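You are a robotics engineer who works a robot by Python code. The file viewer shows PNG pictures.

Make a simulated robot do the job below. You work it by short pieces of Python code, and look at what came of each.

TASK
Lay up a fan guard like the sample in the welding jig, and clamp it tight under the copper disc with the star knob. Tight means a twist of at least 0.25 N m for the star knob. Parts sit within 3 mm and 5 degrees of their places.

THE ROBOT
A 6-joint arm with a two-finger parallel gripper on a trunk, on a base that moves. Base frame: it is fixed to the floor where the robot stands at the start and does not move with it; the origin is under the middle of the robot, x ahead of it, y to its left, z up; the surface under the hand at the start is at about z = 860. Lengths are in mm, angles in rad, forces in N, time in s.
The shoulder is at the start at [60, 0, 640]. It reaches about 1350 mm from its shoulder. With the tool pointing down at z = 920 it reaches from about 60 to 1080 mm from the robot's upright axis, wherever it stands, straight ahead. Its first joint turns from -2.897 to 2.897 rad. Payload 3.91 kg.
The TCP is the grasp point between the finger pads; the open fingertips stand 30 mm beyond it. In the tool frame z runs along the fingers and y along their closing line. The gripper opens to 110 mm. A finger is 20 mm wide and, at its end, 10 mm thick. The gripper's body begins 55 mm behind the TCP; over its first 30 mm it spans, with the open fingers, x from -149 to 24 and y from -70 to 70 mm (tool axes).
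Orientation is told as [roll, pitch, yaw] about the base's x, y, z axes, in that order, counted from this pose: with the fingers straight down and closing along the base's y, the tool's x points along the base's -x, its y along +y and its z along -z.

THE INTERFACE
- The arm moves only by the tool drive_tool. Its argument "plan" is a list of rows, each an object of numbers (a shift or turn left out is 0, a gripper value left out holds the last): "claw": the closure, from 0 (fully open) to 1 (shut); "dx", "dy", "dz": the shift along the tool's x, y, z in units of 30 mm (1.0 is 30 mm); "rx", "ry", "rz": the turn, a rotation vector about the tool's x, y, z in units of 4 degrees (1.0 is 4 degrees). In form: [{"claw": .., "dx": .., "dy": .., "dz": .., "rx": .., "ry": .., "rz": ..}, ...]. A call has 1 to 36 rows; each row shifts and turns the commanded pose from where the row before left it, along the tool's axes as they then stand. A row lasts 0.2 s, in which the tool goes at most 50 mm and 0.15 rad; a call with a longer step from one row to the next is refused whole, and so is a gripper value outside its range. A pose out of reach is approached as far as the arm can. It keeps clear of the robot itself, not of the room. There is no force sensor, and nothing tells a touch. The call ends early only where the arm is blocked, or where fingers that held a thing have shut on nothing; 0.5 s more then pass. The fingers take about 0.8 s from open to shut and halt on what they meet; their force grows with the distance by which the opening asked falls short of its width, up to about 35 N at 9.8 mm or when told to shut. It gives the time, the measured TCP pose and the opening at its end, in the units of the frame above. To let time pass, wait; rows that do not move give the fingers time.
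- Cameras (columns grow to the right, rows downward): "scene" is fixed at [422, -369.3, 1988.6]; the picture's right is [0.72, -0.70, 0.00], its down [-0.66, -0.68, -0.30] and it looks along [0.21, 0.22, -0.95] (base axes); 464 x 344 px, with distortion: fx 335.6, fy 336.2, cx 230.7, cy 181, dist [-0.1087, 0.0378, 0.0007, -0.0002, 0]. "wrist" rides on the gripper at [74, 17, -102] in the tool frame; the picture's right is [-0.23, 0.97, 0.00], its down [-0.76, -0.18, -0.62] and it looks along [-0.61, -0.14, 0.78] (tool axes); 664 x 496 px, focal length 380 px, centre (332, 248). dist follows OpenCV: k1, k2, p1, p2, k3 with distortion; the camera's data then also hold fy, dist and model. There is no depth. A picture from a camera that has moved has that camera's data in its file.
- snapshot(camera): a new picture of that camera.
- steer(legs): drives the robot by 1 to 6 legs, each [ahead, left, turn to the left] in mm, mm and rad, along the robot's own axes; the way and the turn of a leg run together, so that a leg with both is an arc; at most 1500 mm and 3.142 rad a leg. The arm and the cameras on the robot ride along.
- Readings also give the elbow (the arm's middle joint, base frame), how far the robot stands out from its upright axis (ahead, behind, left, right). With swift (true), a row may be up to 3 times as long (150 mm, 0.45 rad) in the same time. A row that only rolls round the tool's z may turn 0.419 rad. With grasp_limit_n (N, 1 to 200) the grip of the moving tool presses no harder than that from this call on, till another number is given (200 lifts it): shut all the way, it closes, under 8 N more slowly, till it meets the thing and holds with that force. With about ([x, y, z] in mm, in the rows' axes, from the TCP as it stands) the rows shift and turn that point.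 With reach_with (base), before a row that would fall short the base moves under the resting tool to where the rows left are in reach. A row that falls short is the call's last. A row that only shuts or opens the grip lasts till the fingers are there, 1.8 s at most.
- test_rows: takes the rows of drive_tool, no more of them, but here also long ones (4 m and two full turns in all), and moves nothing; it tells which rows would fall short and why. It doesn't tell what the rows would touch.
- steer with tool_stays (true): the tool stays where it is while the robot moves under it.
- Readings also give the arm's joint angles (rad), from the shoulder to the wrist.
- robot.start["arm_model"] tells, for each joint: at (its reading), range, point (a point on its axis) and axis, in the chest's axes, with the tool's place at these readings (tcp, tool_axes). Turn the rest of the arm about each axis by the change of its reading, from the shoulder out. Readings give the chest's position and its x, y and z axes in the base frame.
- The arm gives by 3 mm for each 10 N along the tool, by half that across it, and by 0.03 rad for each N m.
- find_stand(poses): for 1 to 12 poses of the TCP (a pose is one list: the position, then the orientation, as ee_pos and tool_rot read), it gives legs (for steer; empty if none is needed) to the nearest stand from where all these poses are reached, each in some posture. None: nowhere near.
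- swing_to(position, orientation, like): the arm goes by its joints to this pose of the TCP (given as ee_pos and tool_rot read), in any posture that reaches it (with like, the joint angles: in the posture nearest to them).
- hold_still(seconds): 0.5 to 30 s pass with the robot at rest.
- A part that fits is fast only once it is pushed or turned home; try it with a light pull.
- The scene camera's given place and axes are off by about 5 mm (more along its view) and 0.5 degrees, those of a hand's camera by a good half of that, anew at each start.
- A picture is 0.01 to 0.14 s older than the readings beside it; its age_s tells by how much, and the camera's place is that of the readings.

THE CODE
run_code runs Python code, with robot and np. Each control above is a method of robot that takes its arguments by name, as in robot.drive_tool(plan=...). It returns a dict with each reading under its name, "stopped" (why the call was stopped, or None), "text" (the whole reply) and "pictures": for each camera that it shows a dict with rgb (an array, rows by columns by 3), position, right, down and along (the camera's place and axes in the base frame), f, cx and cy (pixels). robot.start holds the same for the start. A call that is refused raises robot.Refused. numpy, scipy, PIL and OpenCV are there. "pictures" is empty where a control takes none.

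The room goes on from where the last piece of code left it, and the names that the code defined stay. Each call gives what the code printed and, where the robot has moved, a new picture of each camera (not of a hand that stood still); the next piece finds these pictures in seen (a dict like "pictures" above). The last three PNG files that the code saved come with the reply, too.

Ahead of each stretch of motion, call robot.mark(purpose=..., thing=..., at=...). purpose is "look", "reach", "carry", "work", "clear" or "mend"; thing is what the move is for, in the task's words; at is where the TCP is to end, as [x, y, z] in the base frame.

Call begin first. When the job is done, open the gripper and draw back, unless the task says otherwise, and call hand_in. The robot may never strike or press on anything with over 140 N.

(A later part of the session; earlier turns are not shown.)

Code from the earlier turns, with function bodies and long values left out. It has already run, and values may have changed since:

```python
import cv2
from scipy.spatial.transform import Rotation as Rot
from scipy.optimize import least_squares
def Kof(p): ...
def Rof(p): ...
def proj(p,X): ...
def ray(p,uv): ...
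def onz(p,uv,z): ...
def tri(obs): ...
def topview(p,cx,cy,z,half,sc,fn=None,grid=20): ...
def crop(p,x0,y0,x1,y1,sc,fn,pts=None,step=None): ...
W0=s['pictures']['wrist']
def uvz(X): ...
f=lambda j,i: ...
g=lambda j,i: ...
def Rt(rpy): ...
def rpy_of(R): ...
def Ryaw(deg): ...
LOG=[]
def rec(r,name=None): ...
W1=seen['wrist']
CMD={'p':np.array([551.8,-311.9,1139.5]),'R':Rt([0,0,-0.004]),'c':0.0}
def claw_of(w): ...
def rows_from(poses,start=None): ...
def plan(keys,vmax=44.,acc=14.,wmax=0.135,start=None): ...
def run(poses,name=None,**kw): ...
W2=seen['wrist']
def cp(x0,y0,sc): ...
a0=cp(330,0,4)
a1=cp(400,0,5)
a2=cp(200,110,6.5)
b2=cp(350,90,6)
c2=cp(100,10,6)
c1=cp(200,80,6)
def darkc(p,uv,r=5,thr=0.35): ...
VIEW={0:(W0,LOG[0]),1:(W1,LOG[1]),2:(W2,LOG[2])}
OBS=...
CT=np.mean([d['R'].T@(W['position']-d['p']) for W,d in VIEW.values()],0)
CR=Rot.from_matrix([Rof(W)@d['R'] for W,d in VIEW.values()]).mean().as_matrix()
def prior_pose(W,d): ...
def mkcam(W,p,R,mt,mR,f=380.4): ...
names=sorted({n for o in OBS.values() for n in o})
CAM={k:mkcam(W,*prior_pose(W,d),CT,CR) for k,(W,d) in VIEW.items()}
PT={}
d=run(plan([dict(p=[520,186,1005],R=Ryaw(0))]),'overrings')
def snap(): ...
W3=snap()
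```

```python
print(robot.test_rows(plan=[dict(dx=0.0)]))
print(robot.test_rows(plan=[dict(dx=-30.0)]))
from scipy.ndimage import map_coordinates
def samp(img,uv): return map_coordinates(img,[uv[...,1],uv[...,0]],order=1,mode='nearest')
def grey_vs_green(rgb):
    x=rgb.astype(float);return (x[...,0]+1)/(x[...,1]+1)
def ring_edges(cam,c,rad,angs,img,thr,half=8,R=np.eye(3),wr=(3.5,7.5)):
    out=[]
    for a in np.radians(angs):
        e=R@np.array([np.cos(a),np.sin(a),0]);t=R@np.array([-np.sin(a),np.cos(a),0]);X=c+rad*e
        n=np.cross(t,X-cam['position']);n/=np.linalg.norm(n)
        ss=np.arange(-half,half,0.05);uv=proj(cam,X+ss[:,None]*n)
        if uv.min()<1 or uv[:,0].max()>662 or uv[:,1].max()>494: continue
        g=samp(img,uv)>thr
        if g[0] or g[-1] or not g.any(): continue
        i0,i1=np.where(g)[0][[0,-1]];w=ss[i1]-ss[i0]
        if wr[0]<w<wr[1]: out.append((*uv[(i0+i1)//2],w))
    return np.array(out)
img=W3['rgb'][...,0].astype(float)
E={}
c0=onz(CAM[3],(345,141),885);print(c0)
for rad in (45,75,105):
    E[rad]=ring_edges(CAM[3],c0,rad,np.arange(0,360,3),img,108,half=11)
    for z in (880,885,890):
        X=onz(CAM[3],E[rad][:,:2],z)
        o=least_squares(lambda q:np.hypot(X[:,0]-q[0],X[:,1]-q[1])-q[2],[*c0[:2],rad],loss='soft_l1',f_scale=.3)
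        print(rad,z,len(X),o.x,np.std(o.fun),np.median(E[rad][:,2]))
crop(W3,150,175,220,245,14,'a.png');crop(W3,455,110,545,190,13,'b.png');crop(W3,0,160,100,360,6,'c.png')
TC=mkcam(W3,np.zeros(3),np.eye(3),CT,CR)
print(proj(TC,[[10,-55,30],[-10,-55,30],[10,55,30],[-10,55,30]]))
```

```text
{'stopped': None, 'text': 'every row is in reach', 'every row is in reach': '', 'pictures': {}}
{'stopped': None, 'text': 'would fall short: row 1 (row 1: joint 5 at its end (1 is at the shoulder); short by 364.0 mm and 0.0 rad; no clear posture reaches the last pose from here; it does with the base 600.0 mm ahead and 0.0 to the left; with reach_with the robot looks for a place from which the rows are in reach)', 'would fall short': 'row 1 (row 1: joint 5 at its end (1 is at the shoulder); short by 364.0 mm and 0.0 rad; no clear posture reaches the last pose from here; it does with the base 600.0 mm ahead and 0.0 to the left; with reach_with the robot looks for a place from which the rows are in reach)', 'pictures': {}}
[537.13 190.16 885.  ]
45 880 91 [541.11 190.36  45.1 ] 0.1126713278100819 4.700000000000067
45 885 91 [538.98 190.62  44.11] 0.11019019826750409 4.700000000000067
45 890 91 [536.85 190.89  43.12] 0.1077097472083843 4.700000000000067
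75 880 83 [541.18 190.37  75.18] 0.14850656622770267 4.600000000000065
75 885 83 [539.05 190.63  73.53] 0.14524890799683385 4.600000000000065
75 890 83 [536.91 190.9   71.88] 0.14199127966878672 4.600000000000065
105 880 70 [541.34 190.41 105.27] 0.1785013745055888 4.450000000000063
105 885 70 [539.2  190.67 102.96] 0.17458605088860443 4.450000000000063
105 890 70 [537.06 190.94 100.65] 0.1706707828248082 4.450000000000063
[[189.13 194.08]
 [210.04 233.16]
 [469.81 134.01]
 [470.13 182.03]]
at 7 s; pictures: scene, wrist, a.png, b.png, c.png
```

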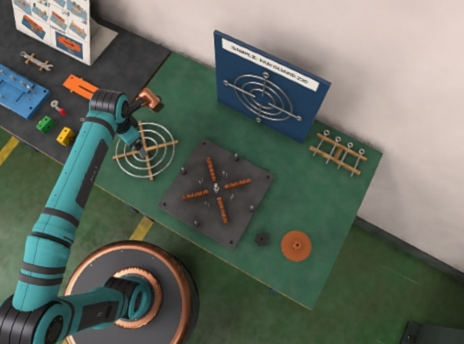

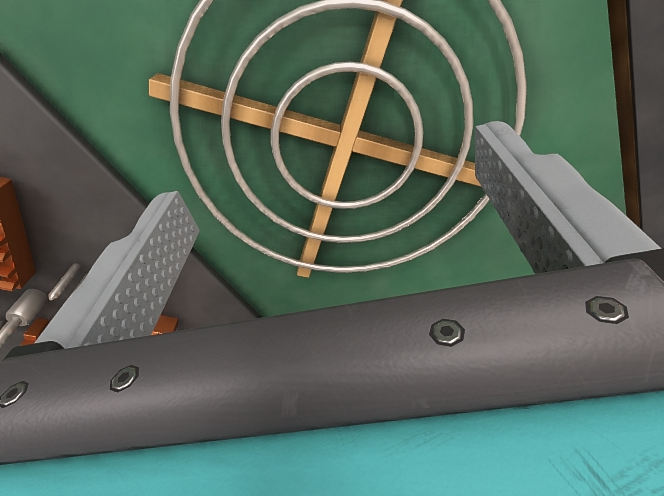

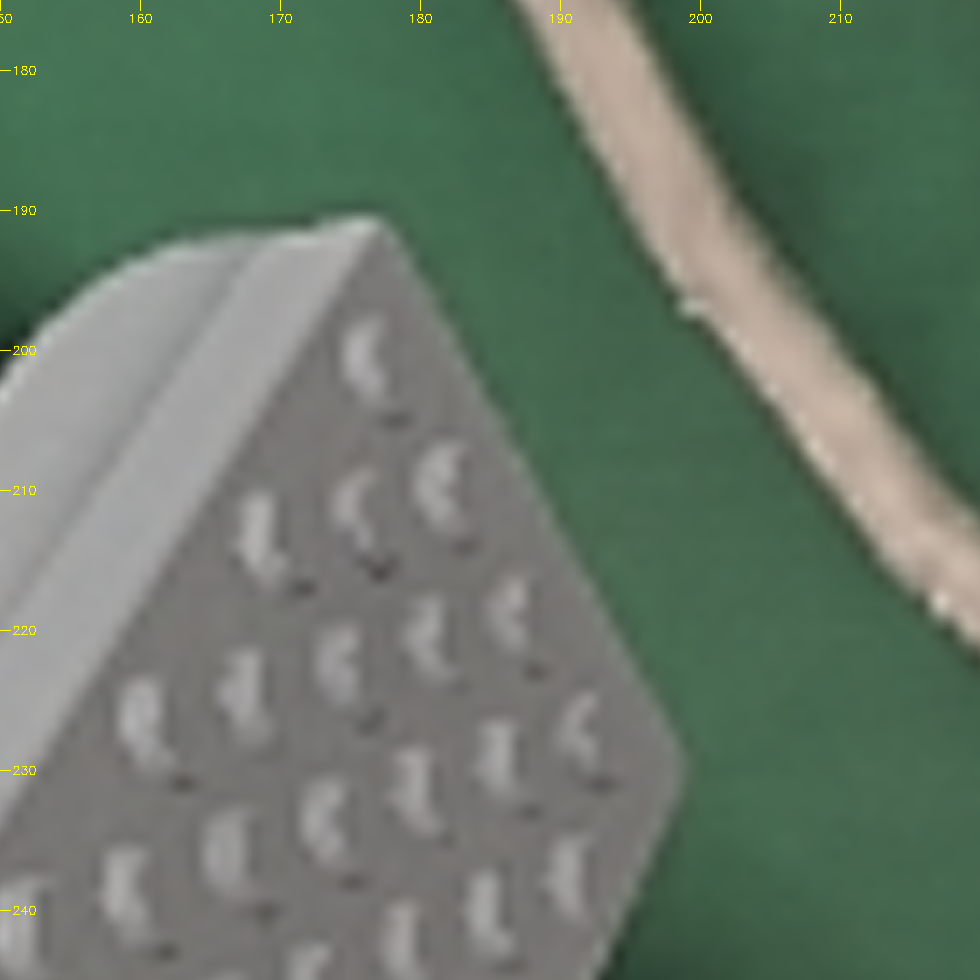

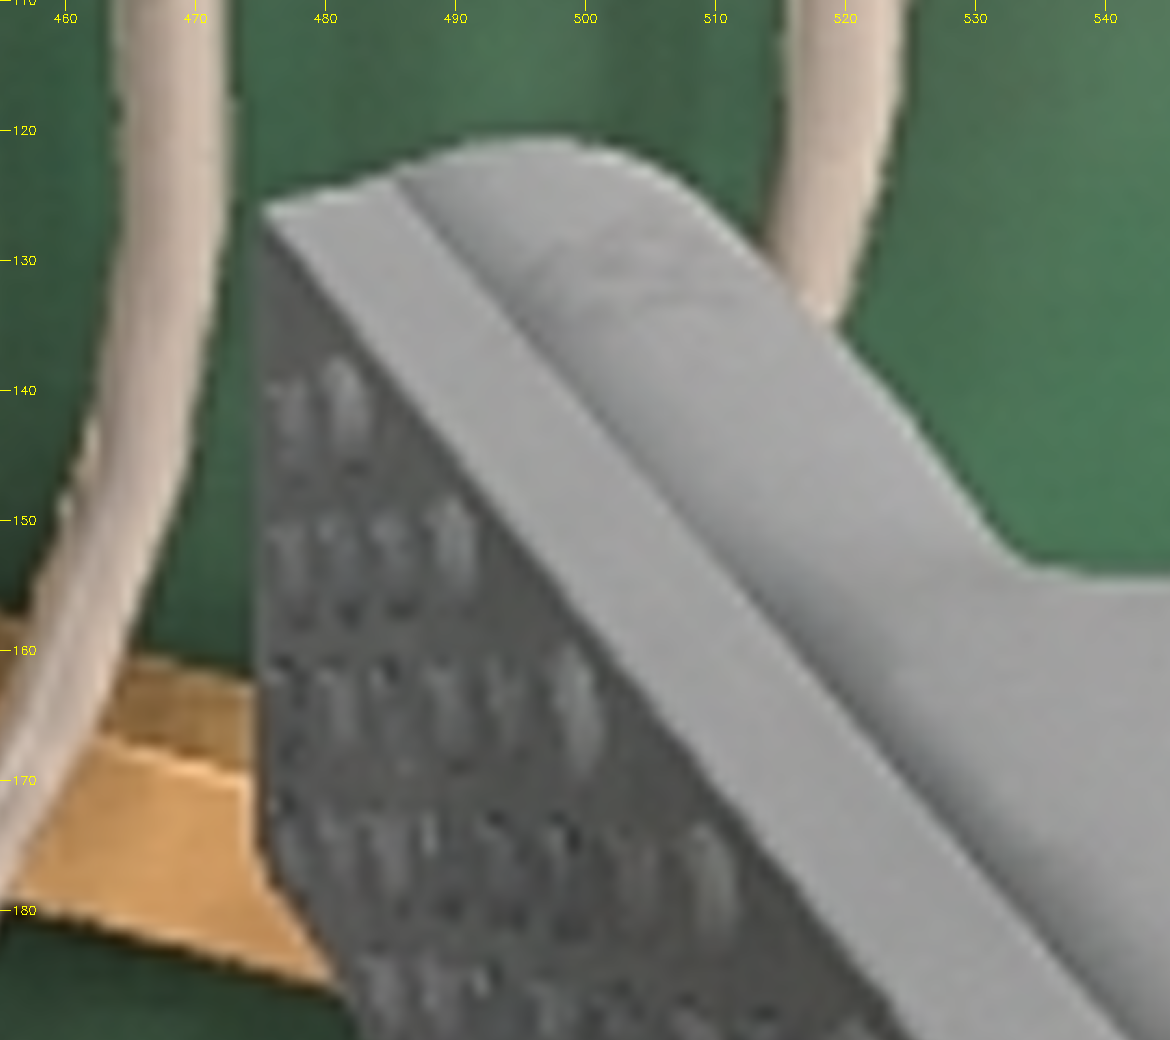

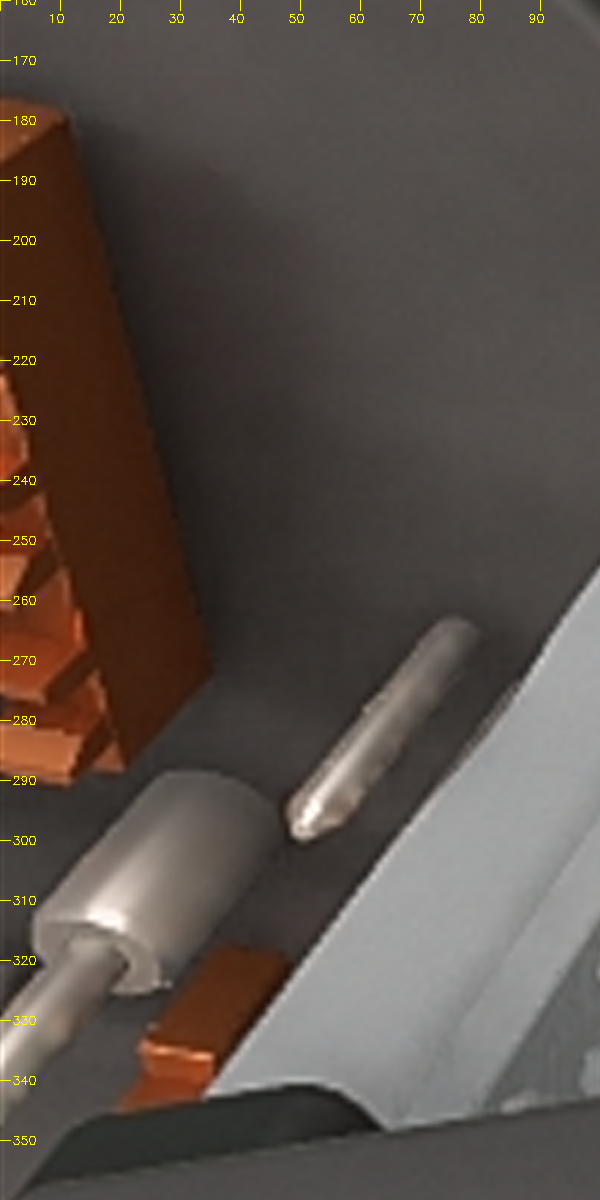

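```python
OBS[3]=dict(boss=cp(0,160,6)(98,953),gL1=cp(0,160,6)(301,830))
FING=[((1,-1),109.9,(177.1,190.4)),((-1,-1),109.9,(199,229.7)),((1,1),109.9,(475.0,125.9)),((-1,1),109.9,(474.6,176.5))]
JN=['jx','jy','ja','pr','pz','postz','sr','sz','studz','bossz','gr','gs','gz']
J0=dict(jx=619.3,jy=-101,ja=16.4,pr=135,pz=914,postz=900,sr=184,sz=878,studz=948,bossz=902,gr=60,gs=6.2,gz=912)
ANG=dict(F=0,L=90,N=180,R=270,FL=45,NL=135,NR=225,FR=315)
def jp(J,r,a,z,t=0):
    a=np.radians(J['ja']+a);return np.array([J['jx']+r*np.cos(a)-t*np.sin(a),J['jy']+r*np.sin(a)+t*np.cos(a),z])
GS=dict(gF1=-1,gF2=1,gN1=1,gN2=-1,gR1=-1,gR2=1,gL1=1,gL2=-1)
def jigpt(J,n):
    if n.startswith('pin'): return jp(J,J['pr'],ANG[n[3:]],J['pz'])
    if n.startswith('post'): return jp(J,J['pr'],ANG[n[4:]],J['postz'])
    if n.startswith('sc'): return jp(J,J['sr'],ANG[n[2:]],J['sz'])
    if n=='stud': return jp(J,0,0,J['studz'])
    if n=='boss': return jp(J,0,0,J['bossz'])
    if n in GS: return jp(J,J['gr'],ANG[n[1]],J['gz'],GS[n]*J['gs'])
    return None
RINGOBS={3:{k:v[::4,:2] for k,v in E.items()}}
def BA(verbose=True):
    global MT,MR,J,POSE,CAM,PT,RC,FP,TC
    ks=sorted(OBS);free=sorted(n for n in {n for o in OBS.values() for n in o} if jigpt(J0,n) is None and sum(n in o for o in OBS.values())>1)
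    pri={k:prior_pose(*VIEW[k]) for k in ks}
    for n in free:
        if n not in PT: PT[n]=tri([(mkcam(None,*pri[k],CT,CR),OBS[k][n]) for k in ks if n in OBS[k]])[0]
    x0=np.r_[np.zeros(9),[J0[n] for n in JN],541,190.4,880,np.zeros(6*len(ks)),np.ravel([PT[n] for n in free])]
    o1=9+len(JN)+3
    def un(x):
        mt=CT+x[:3];mR=CR@Rot.from_rotvec(np.radians(x[3:6])).as_matrix();J=dict(zip(JN,x[9:]))
        po={k:(pri[k][0]+x[o1+6*i:o1+6*i+3],Rot.from_rotvec(np.radians(x[o1+6*i+3:o1+6*i+6])).as_matrix()@pri[k][1]) for i,k in enumerate(ks)}
        return mt,mR,J,po,dict(zip(free,x[o1+6*len(ks):].reshape(-1,3))),x[o1-3:o1]
    def res(x):
        mt,mR,J,po,pt,rc=un(x)
        out=[x[:3]/3,x[3:6]/.3,x[6:9]/[.3,.5,.5],(x[o1:o1+6*len(ks)].reshape(-1,6)/[.45,.45,.45,.06,.06,.06]).ravel()]
        tc=mkcam(None,np.zeros(3),np.eye(3),mt,mR)
        out.append((proj(tc,[[sx*(10+x[6]),sy*(w/2+x[7]),30+x[8]] for (sx,sy),w,uv in FING])-[f[2] for f in FING]).ravel()/.4)
        for k in ks:
            cam=mkcam(None,*po[k],mt,mR);ns=[n for n in OBS[k] if n in pt or jigpt(J0,n) is not None]
            if ns:
                sg=np.array([.7 if n[0]=='g' or n[:4] in('post','boss') else .35 for n in ns])[:,None]
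                out.append(((proj(cam,[pt[n] if n in pt else jigpt(J,n) for n in ns])-[OBS[k][n] for n in ns])/sg).ravel())
            for rad,uv in RINGOBS.get(k,{}).items():
                X=onz(cam,uv,rc[2]);out.append((np.hypot(X[:,0]-rc[0],X[:,1]-rc[1])-rad)/.4)
        return np.concatenate(out)
    o=least_squares(res,x0,loss='soft_l1',f_scale=2)
    MT,MR,J,POSE,pt,RC=un(o.x);PT.update(pt);FP=o.x[6:9]
    CAM={k:mkcam(VIEW[k][0],*POSE[k],MT,MR) for k in ks};TC=mkcam(None,np.zeros(3),np.eye(3),MT,MR)
    sd=np.sqrt(np.diag(np.linalg.inv(o.jac.T@o.jac)))
    print('rms',np.sqrt(np.mean(o.fun**2)),'max',abs(o.fun).max(),'mount',o.x[:6],'sd',sd[:6],'fing',FP)
    print({n:round(float(v),2) for n,v in J.items()},'sd',sd[9:14],'rings',RC)
    if verbose:
        for i,k in enumerate(ks): print(k,POSE[k][0],np.degrees(rpy_of(POSE[k][1])),o.x[o1+6*i:o1+6*i+6])
BA()
print({n:PT[n] for n in ('cbo','cto','t0','t1','t4','t5','knob','disc')})
```

```text
rms 0.5953543372146475 max 3.164892475775868 mount [-5.1   0.37  5.36 -0.04  0.11  0.03] sd [0.73 0.31 1.38 0.07 0.09 0.08] fing [-0.25  0.57 -0.11]
{'jx': 625.32, 'jy': -100.49, 'ja': 16.27, 'pr': 134.99, 'pz': 909.18, 'postz': 894.0, 'sr': 183.35, 'sz': 872.3, 'studz': 942.58, 'bossz': 895.88, 'gr': 60.06, 'gs': 6.22, 'gz': 905.99} sd [0.84 0.47 0.09 0.28 1.51] rings [546.22 190.6  875.45]
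0 [ 508.25 -215.02 1139.  ] [ 0.12 -0.01 -0.03] [ 0.08  0.2  -0.    0.03 -0.07 -0.06]
1 [ 551.52 -312.94 1139.36] [ 0.02  0.04 -0.24] [ 0.4  -0.08  0.08  0.   -0.01 -0.  ]
2 [ 525.49 -104.19 1065.58] [-0.05  0.1  -0.16] [-0.32 -0.06 -0.04 -0.01  0.03  0.04]
3 [ 517.08  184.58 1004.87] [0.08 0.08 0.39] [-0.15 -0.05 -0.04 -0.01  0.03 -0.01]
{'cbo': array([ 563.67, -202.85,  870.36]), 'cto': array([ 563.59, -203.38,  888.7 ]), 't0': array([ 571.56, -198.97,  896.26]), 't1': array([ 578.72, -186.29,  896.55]), 't4': array([ 600.43, -146.24,  897.03]), 't5': array([ 607.75, -133.36,  896.46]), 'knob': array([ 615.09, -324.63,  883.18]), 'disc': array([ 684.36, -420.48,  882.92])}
at 7 s; pictures: none, as the robot has not moved
```

```python
def look(d,add=None):
    W=snap();k=len(LOG)-1;VIEW[k]=(W,d);p,R=prior_pose(W,d);POSE[k]=(p,R);CAM[k]=mkcam(W,p,R,MT,MR)
    print(' view',k,'pose',p,np.degrees(rpy_of(R)),'err',p-CMD['p'],np.degrees(Rot.from_matrix(R@CMD['R'].T).as_rotvec()))
    return k
def camk(k): return CAM[k] if k in CAM else mkcam(VIEW[k][0],*prior_pose(*VIEW[k]),MT,MR)
CMD.update(p=np.array([517.2,184.7,1004.9]),R=Rt(np.radians([.04,.06,.25])))
robot.mark(purpose='reach',thing='inner ring',at=[546,190.5,899])
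d=run(plan([dict(p=[546.1,190.6,935],R=Ryaw(0)),dict(p=[546.1,190.6,899],v=16)]),'at inner');k=look(d)
```

```text
4 at inner stopped None p [546.8 191.1 900.3] rpy [0.06 0.23 0.  ] w 109.9 q [-0.576, -0.093, 0.0, 1.981, 0.003, 1.253, 0.576] t 9.1
  rows 7 err [0.7 0.5 1.3] [ 0.06  0.23 -0.  ]
 view 4 pose [546.68 190.15 900.32] [ 0.08  0.12 -0.08] err [ 0.58 -0.45  1.32] [ 0.08  0.12 -0.08]
at 9 s; pictures: scene, wrist
```

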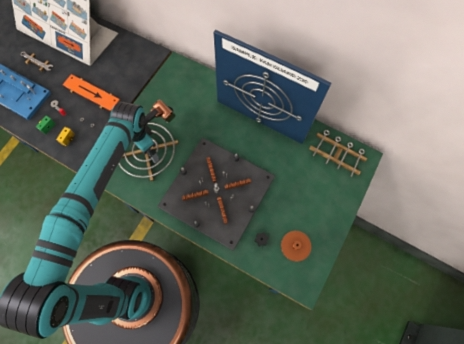

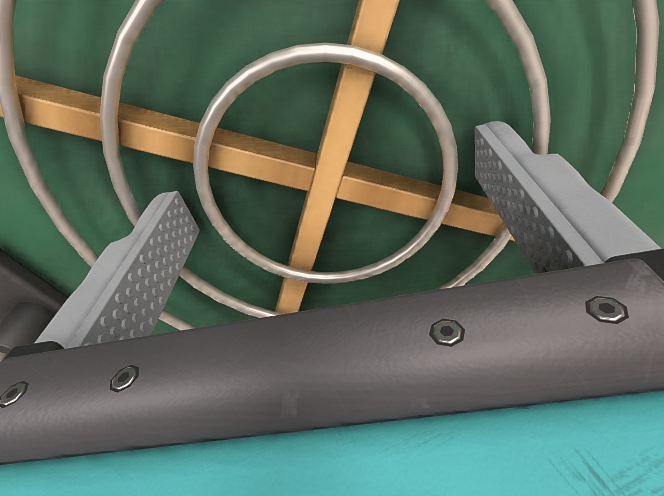

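```python
def circ(c,rad,R=np.eye(3),n=90):
    a=np.linspace(0,2*np.pi,n,endpoint=False);return np.asarray(c)+rad*np.c_[np.cos(a),np.sin(a),0*a]@R.T
def rg(rgb):
    x=cv2.GaussianBlur(rgb.astype(float),(0,0),.6);return x[...,0]-0.78*x[...,1]
def fit_ring(cam,uv,c,rad,tilt=False):
    def res(q):
        R=Rot.from_rotvec([*np.radians(q[3:5]),0]).as_matrix() if tilt else np.eye(3)
        dd=ray(cam,uv)@R;o=R.T@(cam['position']-q[:3]);X=o-dd*(o[2]/dd[:,2])[:,None]
        return np.hypot(X[:,0],X[:,1])-rad
    o=least_squares(res,[*c,0,0] if tilt else c,loss='cauchy',f_scale=.25)
    return o.x,o.fun
RINGOBS[4]={};OBS[4]={}
for rad in (45,75,105):
    e=ring_edges(CAM[4],RC,rad,np.arange(0,360,3),rg(CAM[4]['rgb']),0,half=6,wr=(4.3,5.9))
    x,f_=fit_ring(CAM[4],e[:,:2],RC,rad);print(rad,len(e),x,np.std(f_),np.median(e[:,2]))
    RINGOBS[4][rad]=e[abs(f_)<.4][::4,:2]
    if rad==45: print('tool',fit_ring(TC,e[:,:2],[0,0,25],45,True)[0])
BA()
```

```text
45 82 [546.02 191.15 875.07] 0.11569825094107088 5.72499999999998
tool [ 0.6   0.85 25.48 -0.14 -0.53]
75 34 [546.29 191.07 875.13] 0.10400791674706762 5.42499999999998
105 14 [546.58 191.04 875.04] 0.12202872966931494 5.1999999999999815
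rms 0.5641486776224673 max 3.020108956409331 mount [-5.18  0.35  5.31 -0.04  0.07  0.04] sd [0.72 0.3  1.38 0.06 0.09 0.07] fing [-0.25  0.57 -0.11]
{'jx': 625.34, 'jy': -100.4, 'ja': 16.28, 'pr': 135.09, 'pz': 908.89, 'postz': 893.7, 'sr': 183.5, 'sz': 871.93, 'studz': 942.33, 'bossz': 895.51, 'gr': 60.1, 'gs': 6.23, 'gz': 905.67} sd [0.81 0.45 0.09 0.26 1.49] rings [546.12 190.84 875.21]
0 [ 508.24 -215.02 1139.01] [ 0.12 -0.02 -0.03] [ 0.08  0.2   0.01  0.03 -0.07 -0.06]
1 [ 551.56 -312.99 1139.35] [ 0.02  0.04 -0.24] [ 0.44 -0.14  0.08 -0.   -0.01 -0.  ]
2 [ 525.47 -104.11 1065.53] [-0.05  0.09 -0.16] [-0.35  0.02 -0.09 -0.    0.03  0.04]
3 [ 517.04  184.79 1004.71] [0.09 0.08 0.39] [-0.19  0.17 -0.2  -0.01  0.03 -0.01]
4 [546.73 189.9  900.52] [ 0.08  0.13 -0.08] [ 0.04 -0.25  0.2  -0.    0.01  0.  ]
at 9 s; pictures: none, as the robot has not moved
```

```python
def grip(w,name,**kw):
    return run([(CMD['p'],CMD['R'],claw_of(w))],name,**kw)
d=grip(86,'grip inner')
if 88<d['w']<98:
    robot.mark(purpose='carry',thing='inner ring',at=[625.3,-100.4,917])
    d=run(plan([dict(p=[546.1,190.6,925],v=18,b=12),dict(p=[550,176,1003],b=45),dict(p=[625.2,-100.2,1003],R=Ryaw(-6.2),b=26),dict(p=[625.2,-100.2,941],v=22)]),'inner hover');k=look(d)
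```

```text
5 grip inner stopped None p [546.1 189.2 901.3] rpy [ 0.06  0.34 -0.11] w 93.6 q [-0.578, -0.093, 0.0, 1.981, 0.003, 1.253, 0.576] t 9.7
  rows 1 err [ 0.  -1.4  2.3] [ 0.06  0.34 -0.11]
6 inner hover stopped None p [624.7 -99.7 943.4] rpy [-0.23  0.11 -6.3 ] w 93.6 q [0.003, -0.119, 0.0, 1.927, -0.002, 1.333, 0.105] t 13.3
  rows 15 err [-0.5  0.5  2.4] [-0.22  0.14 -0.1 ]
 view 6 pose [ 624.62 -100.13  942.82] [-0.23  0.12 -6.38] err [-0.58  0.07  1.82] [-0.22  0.15 -0.18]
at 13 s; pictures: scene, wrist
```

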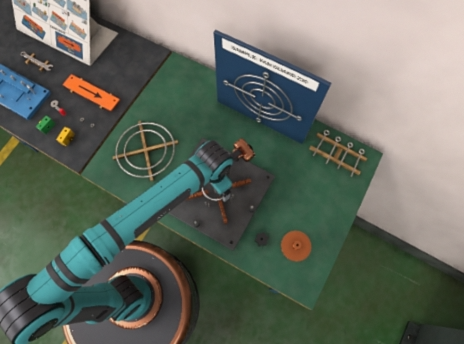

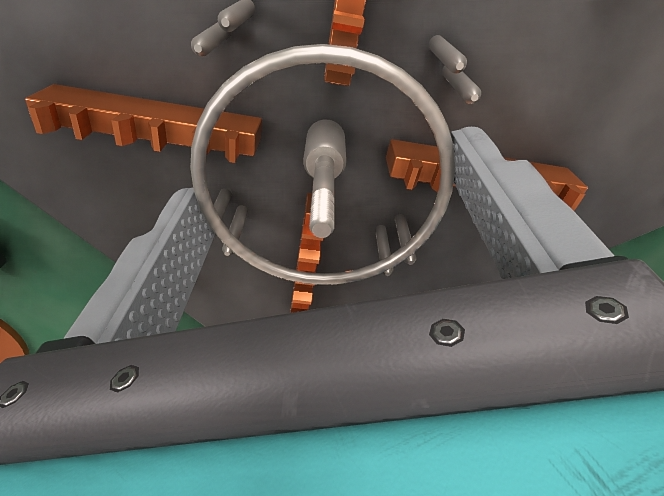

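```python
ALLJ=['stud','boss']+list(GS)+['pin'+a for a in 'FLNR']+['post'+a for a in 'FLNR']+['sc'+a for a in('FL','NL','NR','FR')]
def jigpts(cam): return proj(cam,[jigpt(J,n) for n in ALLJ]+[PT[n] for n in ('t0','t1','t2','t3','t4','t5','cto','cbo')])
pts=np.r_[jigpts(CAM[6]),proj(TC,circ([0.6,0,25.7],45))]
crop(CAM[6],10,0,300,290,4.5,'a.png',pts);crop(CAM[6],270,0,560,290,4.5,'b.png',pts)
```

```text
at 13 s; pictures: a.png, b.png
```

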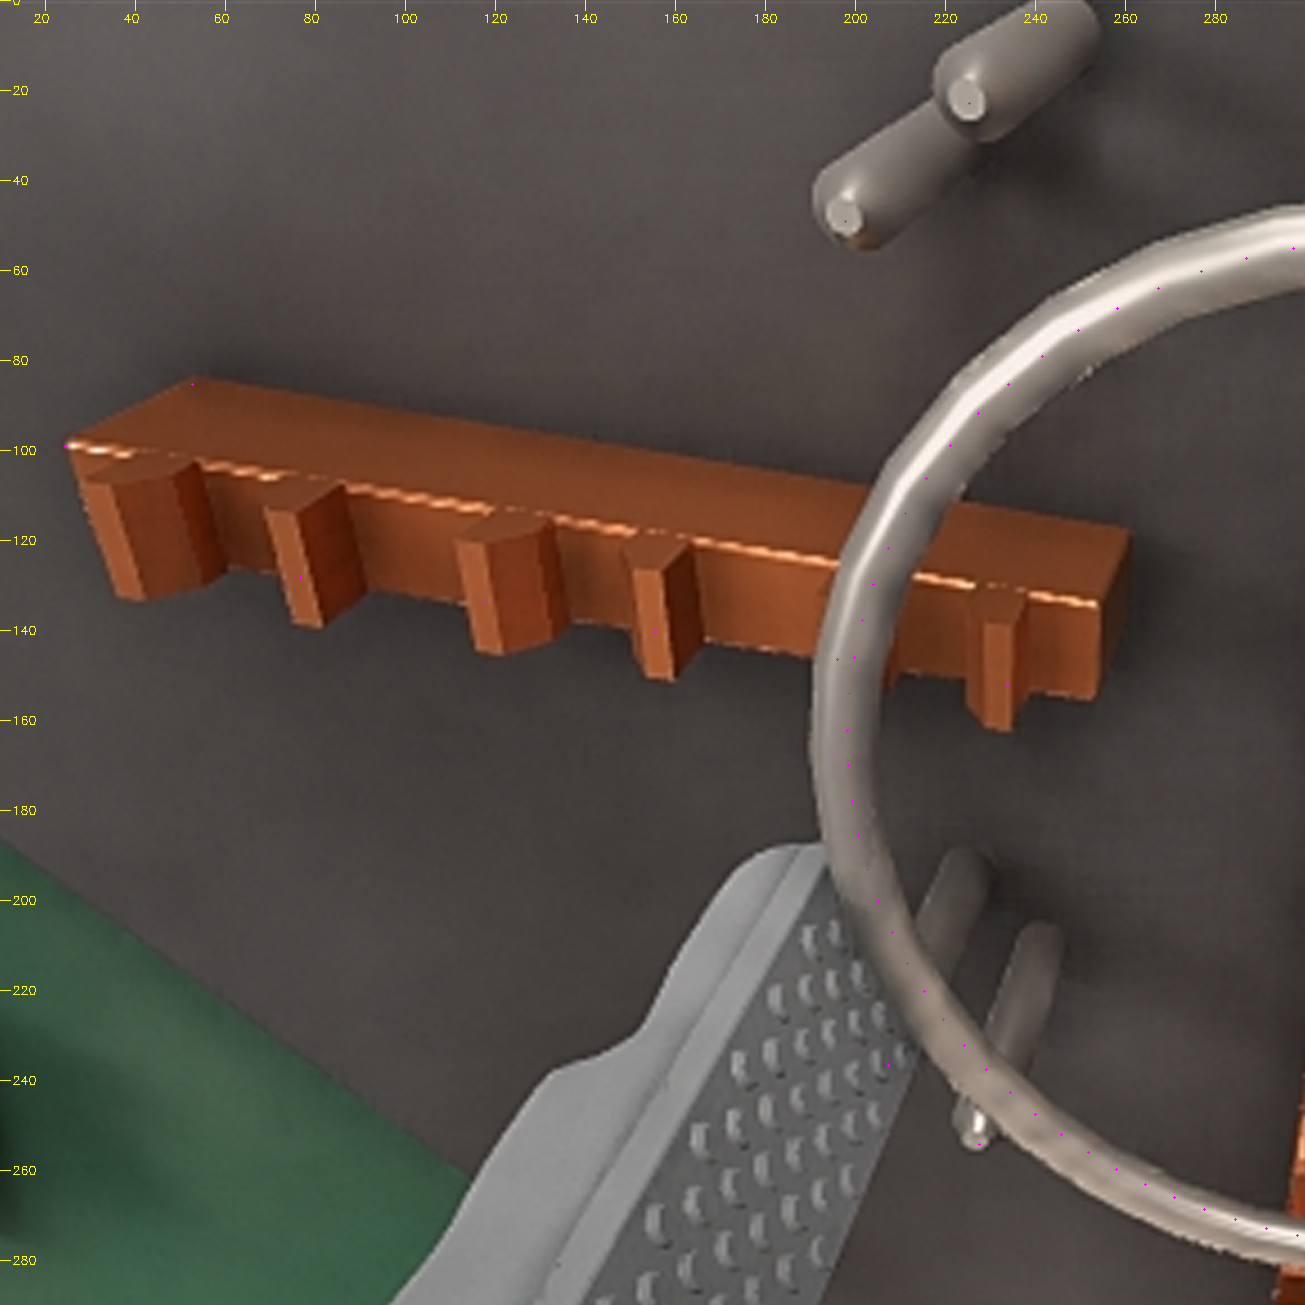

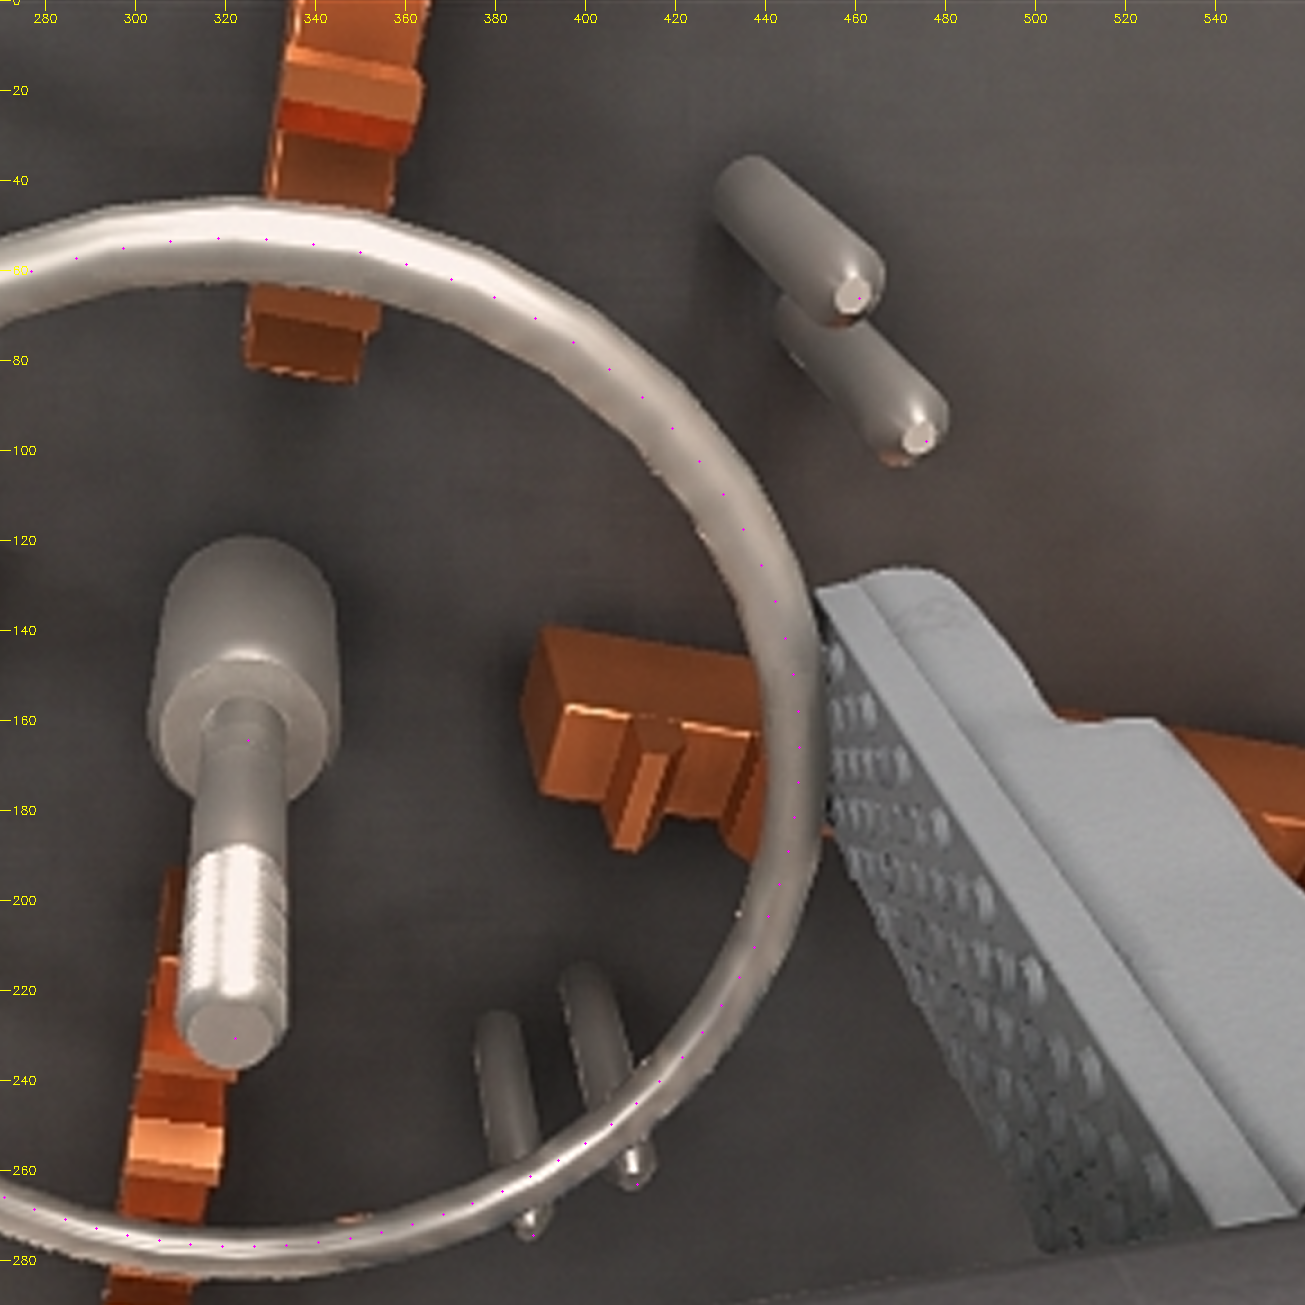

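```python
A=cp(10,0,4.5);B=cp(270,0,4.5)
OBS[6]=dict(gN1=A(844,217),gN2=A(967,100),gL1=B(852,295),gL2=B(919,437),stud=B(229,1036),boss=B(243,734),cto=A(66,443),cbo=A(196,375),t0=A(112,539),t1=A(293,569),t2=A(480,598),t3=A(652,624),t5=A(998,676))
FING.append(((1,1),93.6,B(815,590)))
BA()
def resync(k): CMD['p']=POSE[k][0].copy()
resync(6)
zc=PT['cto'][2];print('comb top',zc)
tgt=np.array([J['jx'],J['jy'],zc+2.5+0.3])-POSE[6][1]@np.array([0.6,0,25.7]);print(tgt)
d=run(plan([dict(p=tgt+[0,0,10],v=12),dict(p=tgt,v=6)]),'inner down');k=look(d)
crop(CAM[k],150,0,520,300,3.5,'a.png',np.r_[jigpts(CAM[k]),proj(CAM[k],circ([J['jx'],J['jy'],zc+2.5],45))])
```

```text
rms 0.590581899879337 max 2.890591625501478 mount [-4.87  0.5   4.55 -0.06  0.04  0.03] sd [0.74 0.28 1.43 0.06 0.08 0.07] fing [-0.2   0.92 -0.1 ]
{'jx': 624.79, 'jy': -100.44, 'ja': 16.25, 'pr': 135.07, 'pz': 909.49, 'postz': 894.31, 'sr': 183.49, 'sz': 872.49, 'studz': 943.32, 'bossz': 896.09, 'gr': 59.94, 'gs': 6.21, 'gz': 906.27} sd [0.79 0.38 0.08 0.23 1.5 ] rings [545.65 190.89 875.9 ]
0 [ 508.18 -215.01 1138.94] [ 0.13 -0.01 -0.05] [ 0.02  0.21 -0.06  0.04 -0.07 -0.08]
1 [ 551.46 -313.   1139.4 ] [ 0.02  0.05 -0.24] [ 0.34 -0.14  0.13  0.   -0.   -0.01]
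2 [ 525.43 -104.18 1065.43] [-0.04  0.1  -0.18] [-0.39 -0.05 -0.19  0.01  0.04  0.01]
3 [ 517.01  184.79 1004.71] [0.09 0.07 0.38] [-0.22  0.16 -0.21  0.    0.03 -0.02]
4 [546.66 189.87 900.48] [ 0.08  0.13 -0.08] [-0.02 -0.28  0.16 -0.    0.01  0.  ]
6 [ 624.88 -100.03  942.99] [-0.27  0.11 -6.34] [ 0.26  0.1   0.17 -0.03 -0.01  0.04]
comb top 888.7515652380351
[ 625.45 -100.39  917.25]
7 inner down stopped None p [ 624.6 -101.9  917.6] rpy [-0.11  0.   -6.3 ] w 93.6 q [0.003, -0.112, 0.0, 1.967, -0.002, 1.283, 0.103] t 14.4
  rows 4 err [-0.85 -1.51  0.35] [-0.11  0.01 -0.1 ]
 view 7 pose [ 624.15 -101.24  917.37] [-0.12  0.01 -6.29] err [-1.3  -0.84  0.12] [-0.12  0.02 -0.09]
at 14 s; pictures: scene, wrist, a.png
```

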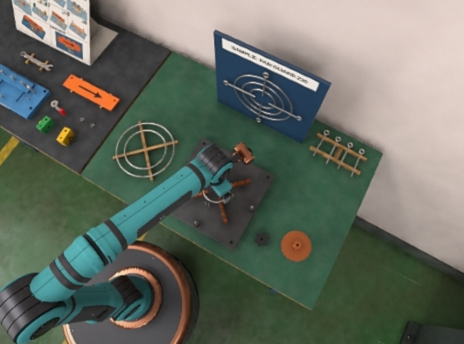

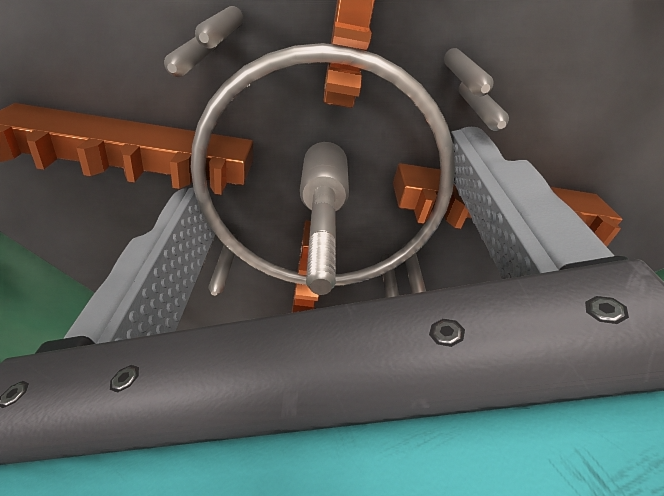

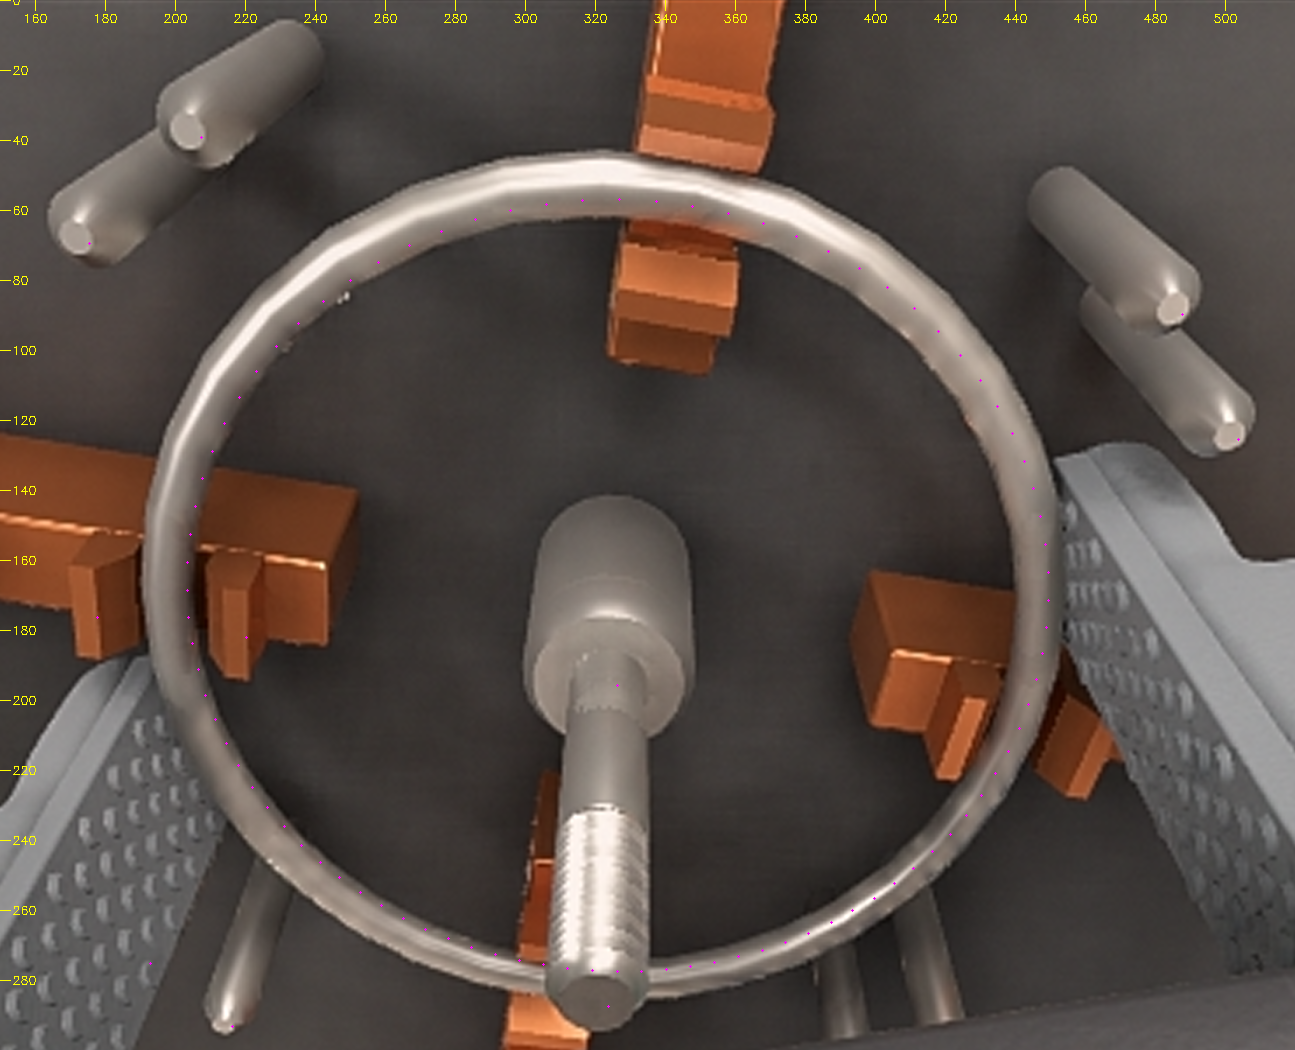

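```python
A=cp(150,0,3.5)
OBS[7]=dict(gN1=A(76,239),gN2=A(188,131),gL1=A(1173,308),gL2=A(1229,436),stud=A(598,1001))
BA(False)
robot.mark(purpose='clear',thing='inner ring',at=[625,-100,990])
d=grip(102,'release')
p0=CMD['p'].copy();Ry=Ryaw(-6.2);ey=Ry[:,1]
g=np.array([RC[0],RC[1],RC[2]+22])+75*ey+[0.6,0.4,0];print(g)
robot.mark(purpose='reach',thing='middle ring',at=g.tolist())
d=run(plan([dict(p=[p0[0],p0[1],930],v=18),dict(p=[p0[0],p0[1],996],b=28),dict(p=g+[0,-5,70],w=18,b=40),dict(p=g+[0,0,22],v=25)]),'over middle');k=look(d)
e=ring_edges(CAM[k],RC,75,np.arange(0,360,3),rg(CAM[k]['rgb']),0,half=6,wr=(4.3,6.1))
x,f_=fit_ring(CAM[k],e[:,:2],RC,75);print(len(e),x,np.std(f_),POSE[k][1].T@(x-POSE[k][0]))
```

```text
rms 0.5880968424643589 max 2.88103547643524 mount [-4.8   0.58  4.35 -0.07  0.02  0.01] sd [0.76 0.28 1.46 0.05 0.07 0.06] fing [-0.18  1.   -0.1 ]
{'jx': 624.53, 'jy': -100.56, 'ja': 16.24, 'pr': 135.01, 'pz': 909.71, 'postz': 894.53, 'sr': 183.44, 'sz': 872.68, 'studz': 943.44, 'bossz': 896.3, 'gr': 59.93, 'gs': 6.23, 'gz': 906.55} sd [0.78 0.37 0.08 0.23 1.51] rings [545.5  190.86 876.1 ]
8 release stopped None p [ 623.7 -101.5  916.9] rpy [-0.11  0.11 -6.3 ] w 101.4 q [0.003, -0.112, 0.0, 1.97, -0.002, 1.283, 0.103] t 15.5
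  rows 1 err [-1.75 -1.11 -0.35] [-0.1   0.13 -0.1 ]
[554.2  265.82 898.1 ]
9 over middle stopped None p [554.1 268.2 918. ] rpy [-0.17  0.   -6.02] w 19.2 q [-0.684, -0.012, 0.0, 1.866, 0.0, 1.29, 0.789] t 19.5
  rows 15 err [-0.1   2.38 -2.1 ] [-0.17  0.02  0.18]
 view 9 pose [554.04 267.55 918.24] [-0.19 -0.01 -6.13] err [-0.16  1.73 -1.86] [-0.19  0.01  0.07]
40 [545.33 189.94 876.41] 0.1501249192385471 [  0.38 -77.96  42.09]
at 20 s; pictures: scene, wrist
```

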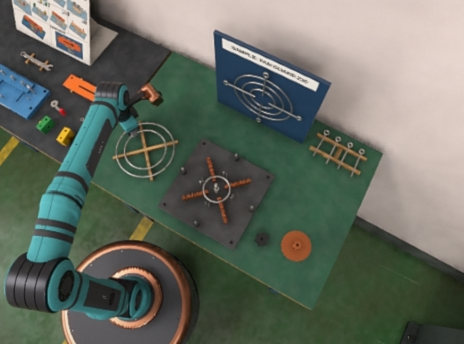

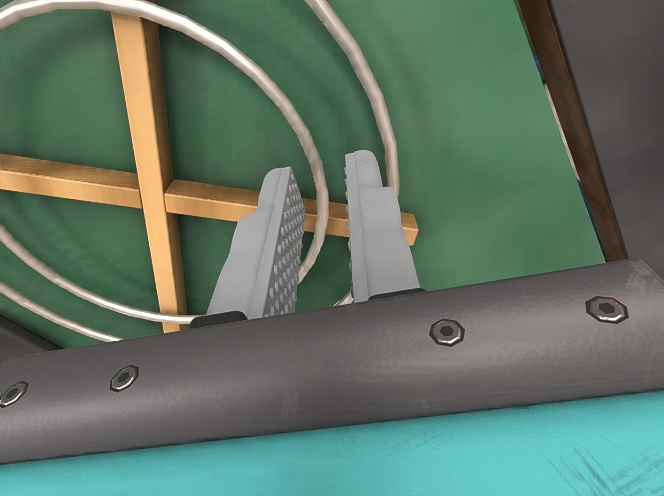

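```python
st={2:(np.array([551.8,-311.9,1139.5]),Rt([0,0,-.004])),3:(np.array([525.5,-104.3,1065.3]),Rt([0,0,-.002])),4:(np.array([517.2,184.7,1004.9]),Rt(np.radians([.04,.06,.25]))),7:(np.array([624.88,-100.03,942.99]),Ryaw(-6.2))}
for i in range(2,10):
    p,R=st.get(i) or (LOG[i-1]['cmd']['p'],LOG[i-1]['cmd']['R'])
    LOG[i]['rel']=(R.T@(LOG[i]['cmd']['p']-p),R.T@LOG[i]['cmd']['R'])
def meas(i): return POSE[i] if i in POSE else (prior_pose(*VIEW[i]) if i in VIEW else (LOG[i]['p'],LOG[i]['R']))
def chain(x):
    p,R=x[:3],Rt(np.radians(x[3:]));out=[]
    for i in range(2,len(LOG)):
        p=p+R@LOG[i]['rel'][0];R=R@LOG[i]['rel'][1];m=meas(i)
        out.append(np.r_[m[0]-p,np.degrees(Rot.from_matrix(m[1]@R.T).as_rotvec())])
    return np.array(out)
o=least_squares(lambda x:(chain(x)/[.6,.6,.6,.2,.2,.2]).ravel(),[551.8,-311.9,1139.5,0,0,0]);print(o.x);print(chain(o.x))
for i in range(2,10):
    p,R=meas(i-1);m=meas(i);print(i,m[0]-(p+R@LOG[i]['rel'][0]),np.degrees(Rot.from_matrix(m[1]@(R@LOG[i]['rel'][1]).T).as_rotvec()))
crop(CAM[9],260,135,390,235,10,'a.png',proj(TC,[[sx*(10+FP[0]),sy*(19.2/2+FP[1]),30+FP[2]] for sx in(1,-1) for sy in (1,-1)]))
```

```text
[ 550.85 -312.05 1141.4    -0.09    0.17   -0.19]
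[[ 1.68  0.99 -1.29  0.05 -0.07 -0.22]
 [-0.24 -0.16 -1.22  0.18 -0.1   0.22]
 [ 0.7  -0.72  0.51  0.2   0.02  0.02]
 [ 0.18 -1.34  1.31  0.18  0.23 -0.02]
 [ 0.12  0.11  0.49 -0.13  0.02 -0.03]
 [-0.54 -0.04  0.71  0.02 -0.1  -0.01]
 [-1.43 -0.77  0.17  0.02  0.01 -0.  ]
 [-0.47  1.94 -0.68 -0.06 -0.1   0.17]]
2 [0.84 1.81 0.45] [-0.05  0.05 -0.17]
3 [-3.11 -1.22 -0.15] [ 0.13 -0.03  0.44]
4 [ 0.78 -1.01  1.66] [ 0.03  0.12 -0.21]
5 [-0.53 -0.61  0.8 ] [-0.02  0.21 -0.03]
6 [-0.13  1.6   0.43] [-0.31 -0.21 -0.02]
7 [-0.65 -0.09  0.22] [ 0.14 -0.12  0.03]
8 [-0.89 -0.73 -0.54] [0.01 0.11 0.  ]
9 [ 0.93  2.71 -1.02] [-0.09 -0.11  0.18]
at 20 s; pictures: a.png
```

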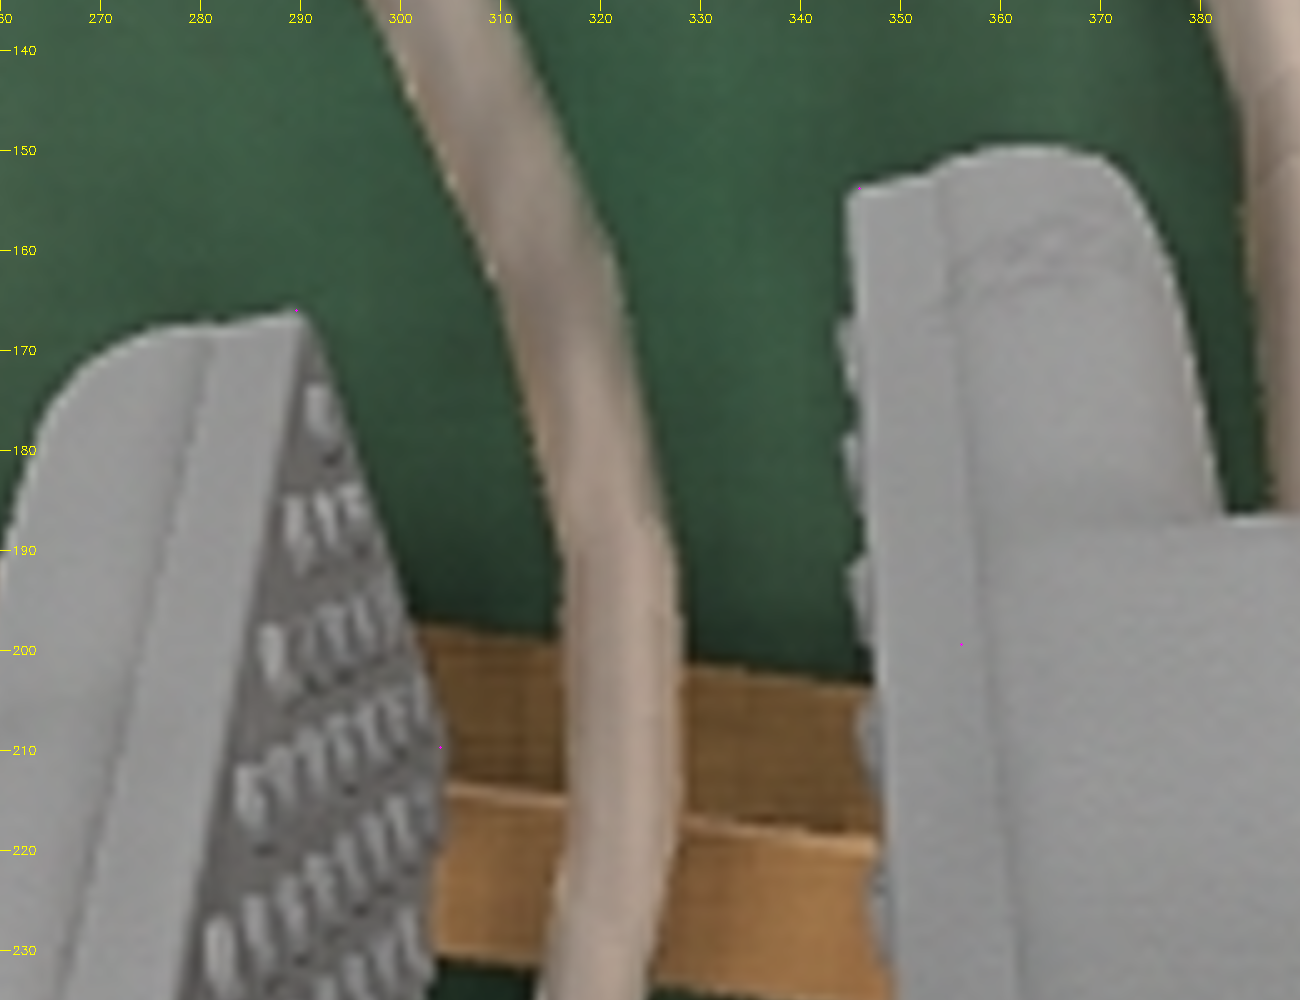

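```python
A=cp(260,135,10)
FING+=[((1,-1),19.2,A(303,311)),((-1,-1),19.2,A(447,745)),((1,1),19.2,A(847,187))]
RINGOBS[9]={75:e[abs(f_)<.4][::3,:2]};OBS[9]={}
BA(False)
xt=fit_ring(CAM[9],e[:,:2],RC,75)[0];resync(9)
g=xt+POSE[9][1]@[0,74.9,-22];print(g)
d=run(plan([dict(p=g,v=12)]),'at middle')
d=grip(0,'grip middle');k=look(d)
robot.mark(purpose='carry',thing='middle ring',at=[632.6,-26,913])
d=run(plan([dict(p=g+[0,0,15],v=10),dict(p=g+[2,-8,50],v=20)]),'lift middle');k=look(d)
crop(CAM[k],0,0,450,350,2.8,'a.png',proj(TC,circ([0,-74.7,22],75)))
```

```text
rms 0.5821480661995116 max 2.8752584283977614 mount [-5.32  0.49  5.22 -0.07  0.01 -0.  ] sd [0.25 0.16 0.61 0.05 0.07 0.06] fing [-0.25  0.62 -0.11]
{'jx': 624.91, 'jy': -100.75, 'ja': 16.23, 'pr': 134.94, 'pz': 908.96, 'postz': 893.78, 'sr': 183.34, 'sz': 871.94, 'studz': 942.67, 'bossz': 895.59, 'gr': 59.88, 'gs': 6.22, 'gz': 905.81} sd [0.35 0.26 0.07 0.22 0.75] rings [545.99 190.47 875.26]
[553.8  264.91 897.11]
10 at middle stopped None p [554.9 261.7 897.1] rpy [-0.17  0.   -6.02] w 19.2 q [-0.677, -0.01, 0.0, 1.901, 0.0, 1.25, 0.782] t 20.6
  rows 3 err [ 1.1  -3.21 -0.01] [-0.17  0.02  0.18]
11 grip middle stopped None p [554.3 261.3 896.9] rpy [-0.11  0.23 -6.25] w 4.6 q [-0.677, -0.01, 0.0, 1.902, 0.0, 1.251, 0.782] t 21.5
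  rows 1 err [ 0.5  -3.61 -0.21] [-0.09  0.24 -0.05]
 view 11 pose [553.75 261.79 896.76] [-0.16  0.19 -6.23] err [-0.05 -3.12 -0.35] [-0.13  0.21 -0.03]
12 lift middle stopped None p [556.1 253.7 947.5] rpy [ 0.    0.23 -6.25] w 4.6 q [-0.663, -0.031, 0.0, 1.833, 0.0, 1.342, 0.768] t 23.0
  rows 5 err [ 0.3  -3.21  0.39] [ 0.02  0.23 -0.05]
 view 12 pose [556.41 253.82 946.58] [-0.02  0.2  -6.21] err [ 0.6  -3.09 -0.53] [-0.    0.21 -0.01]
at 23 s; pictures: scene, wrist, a.png
```

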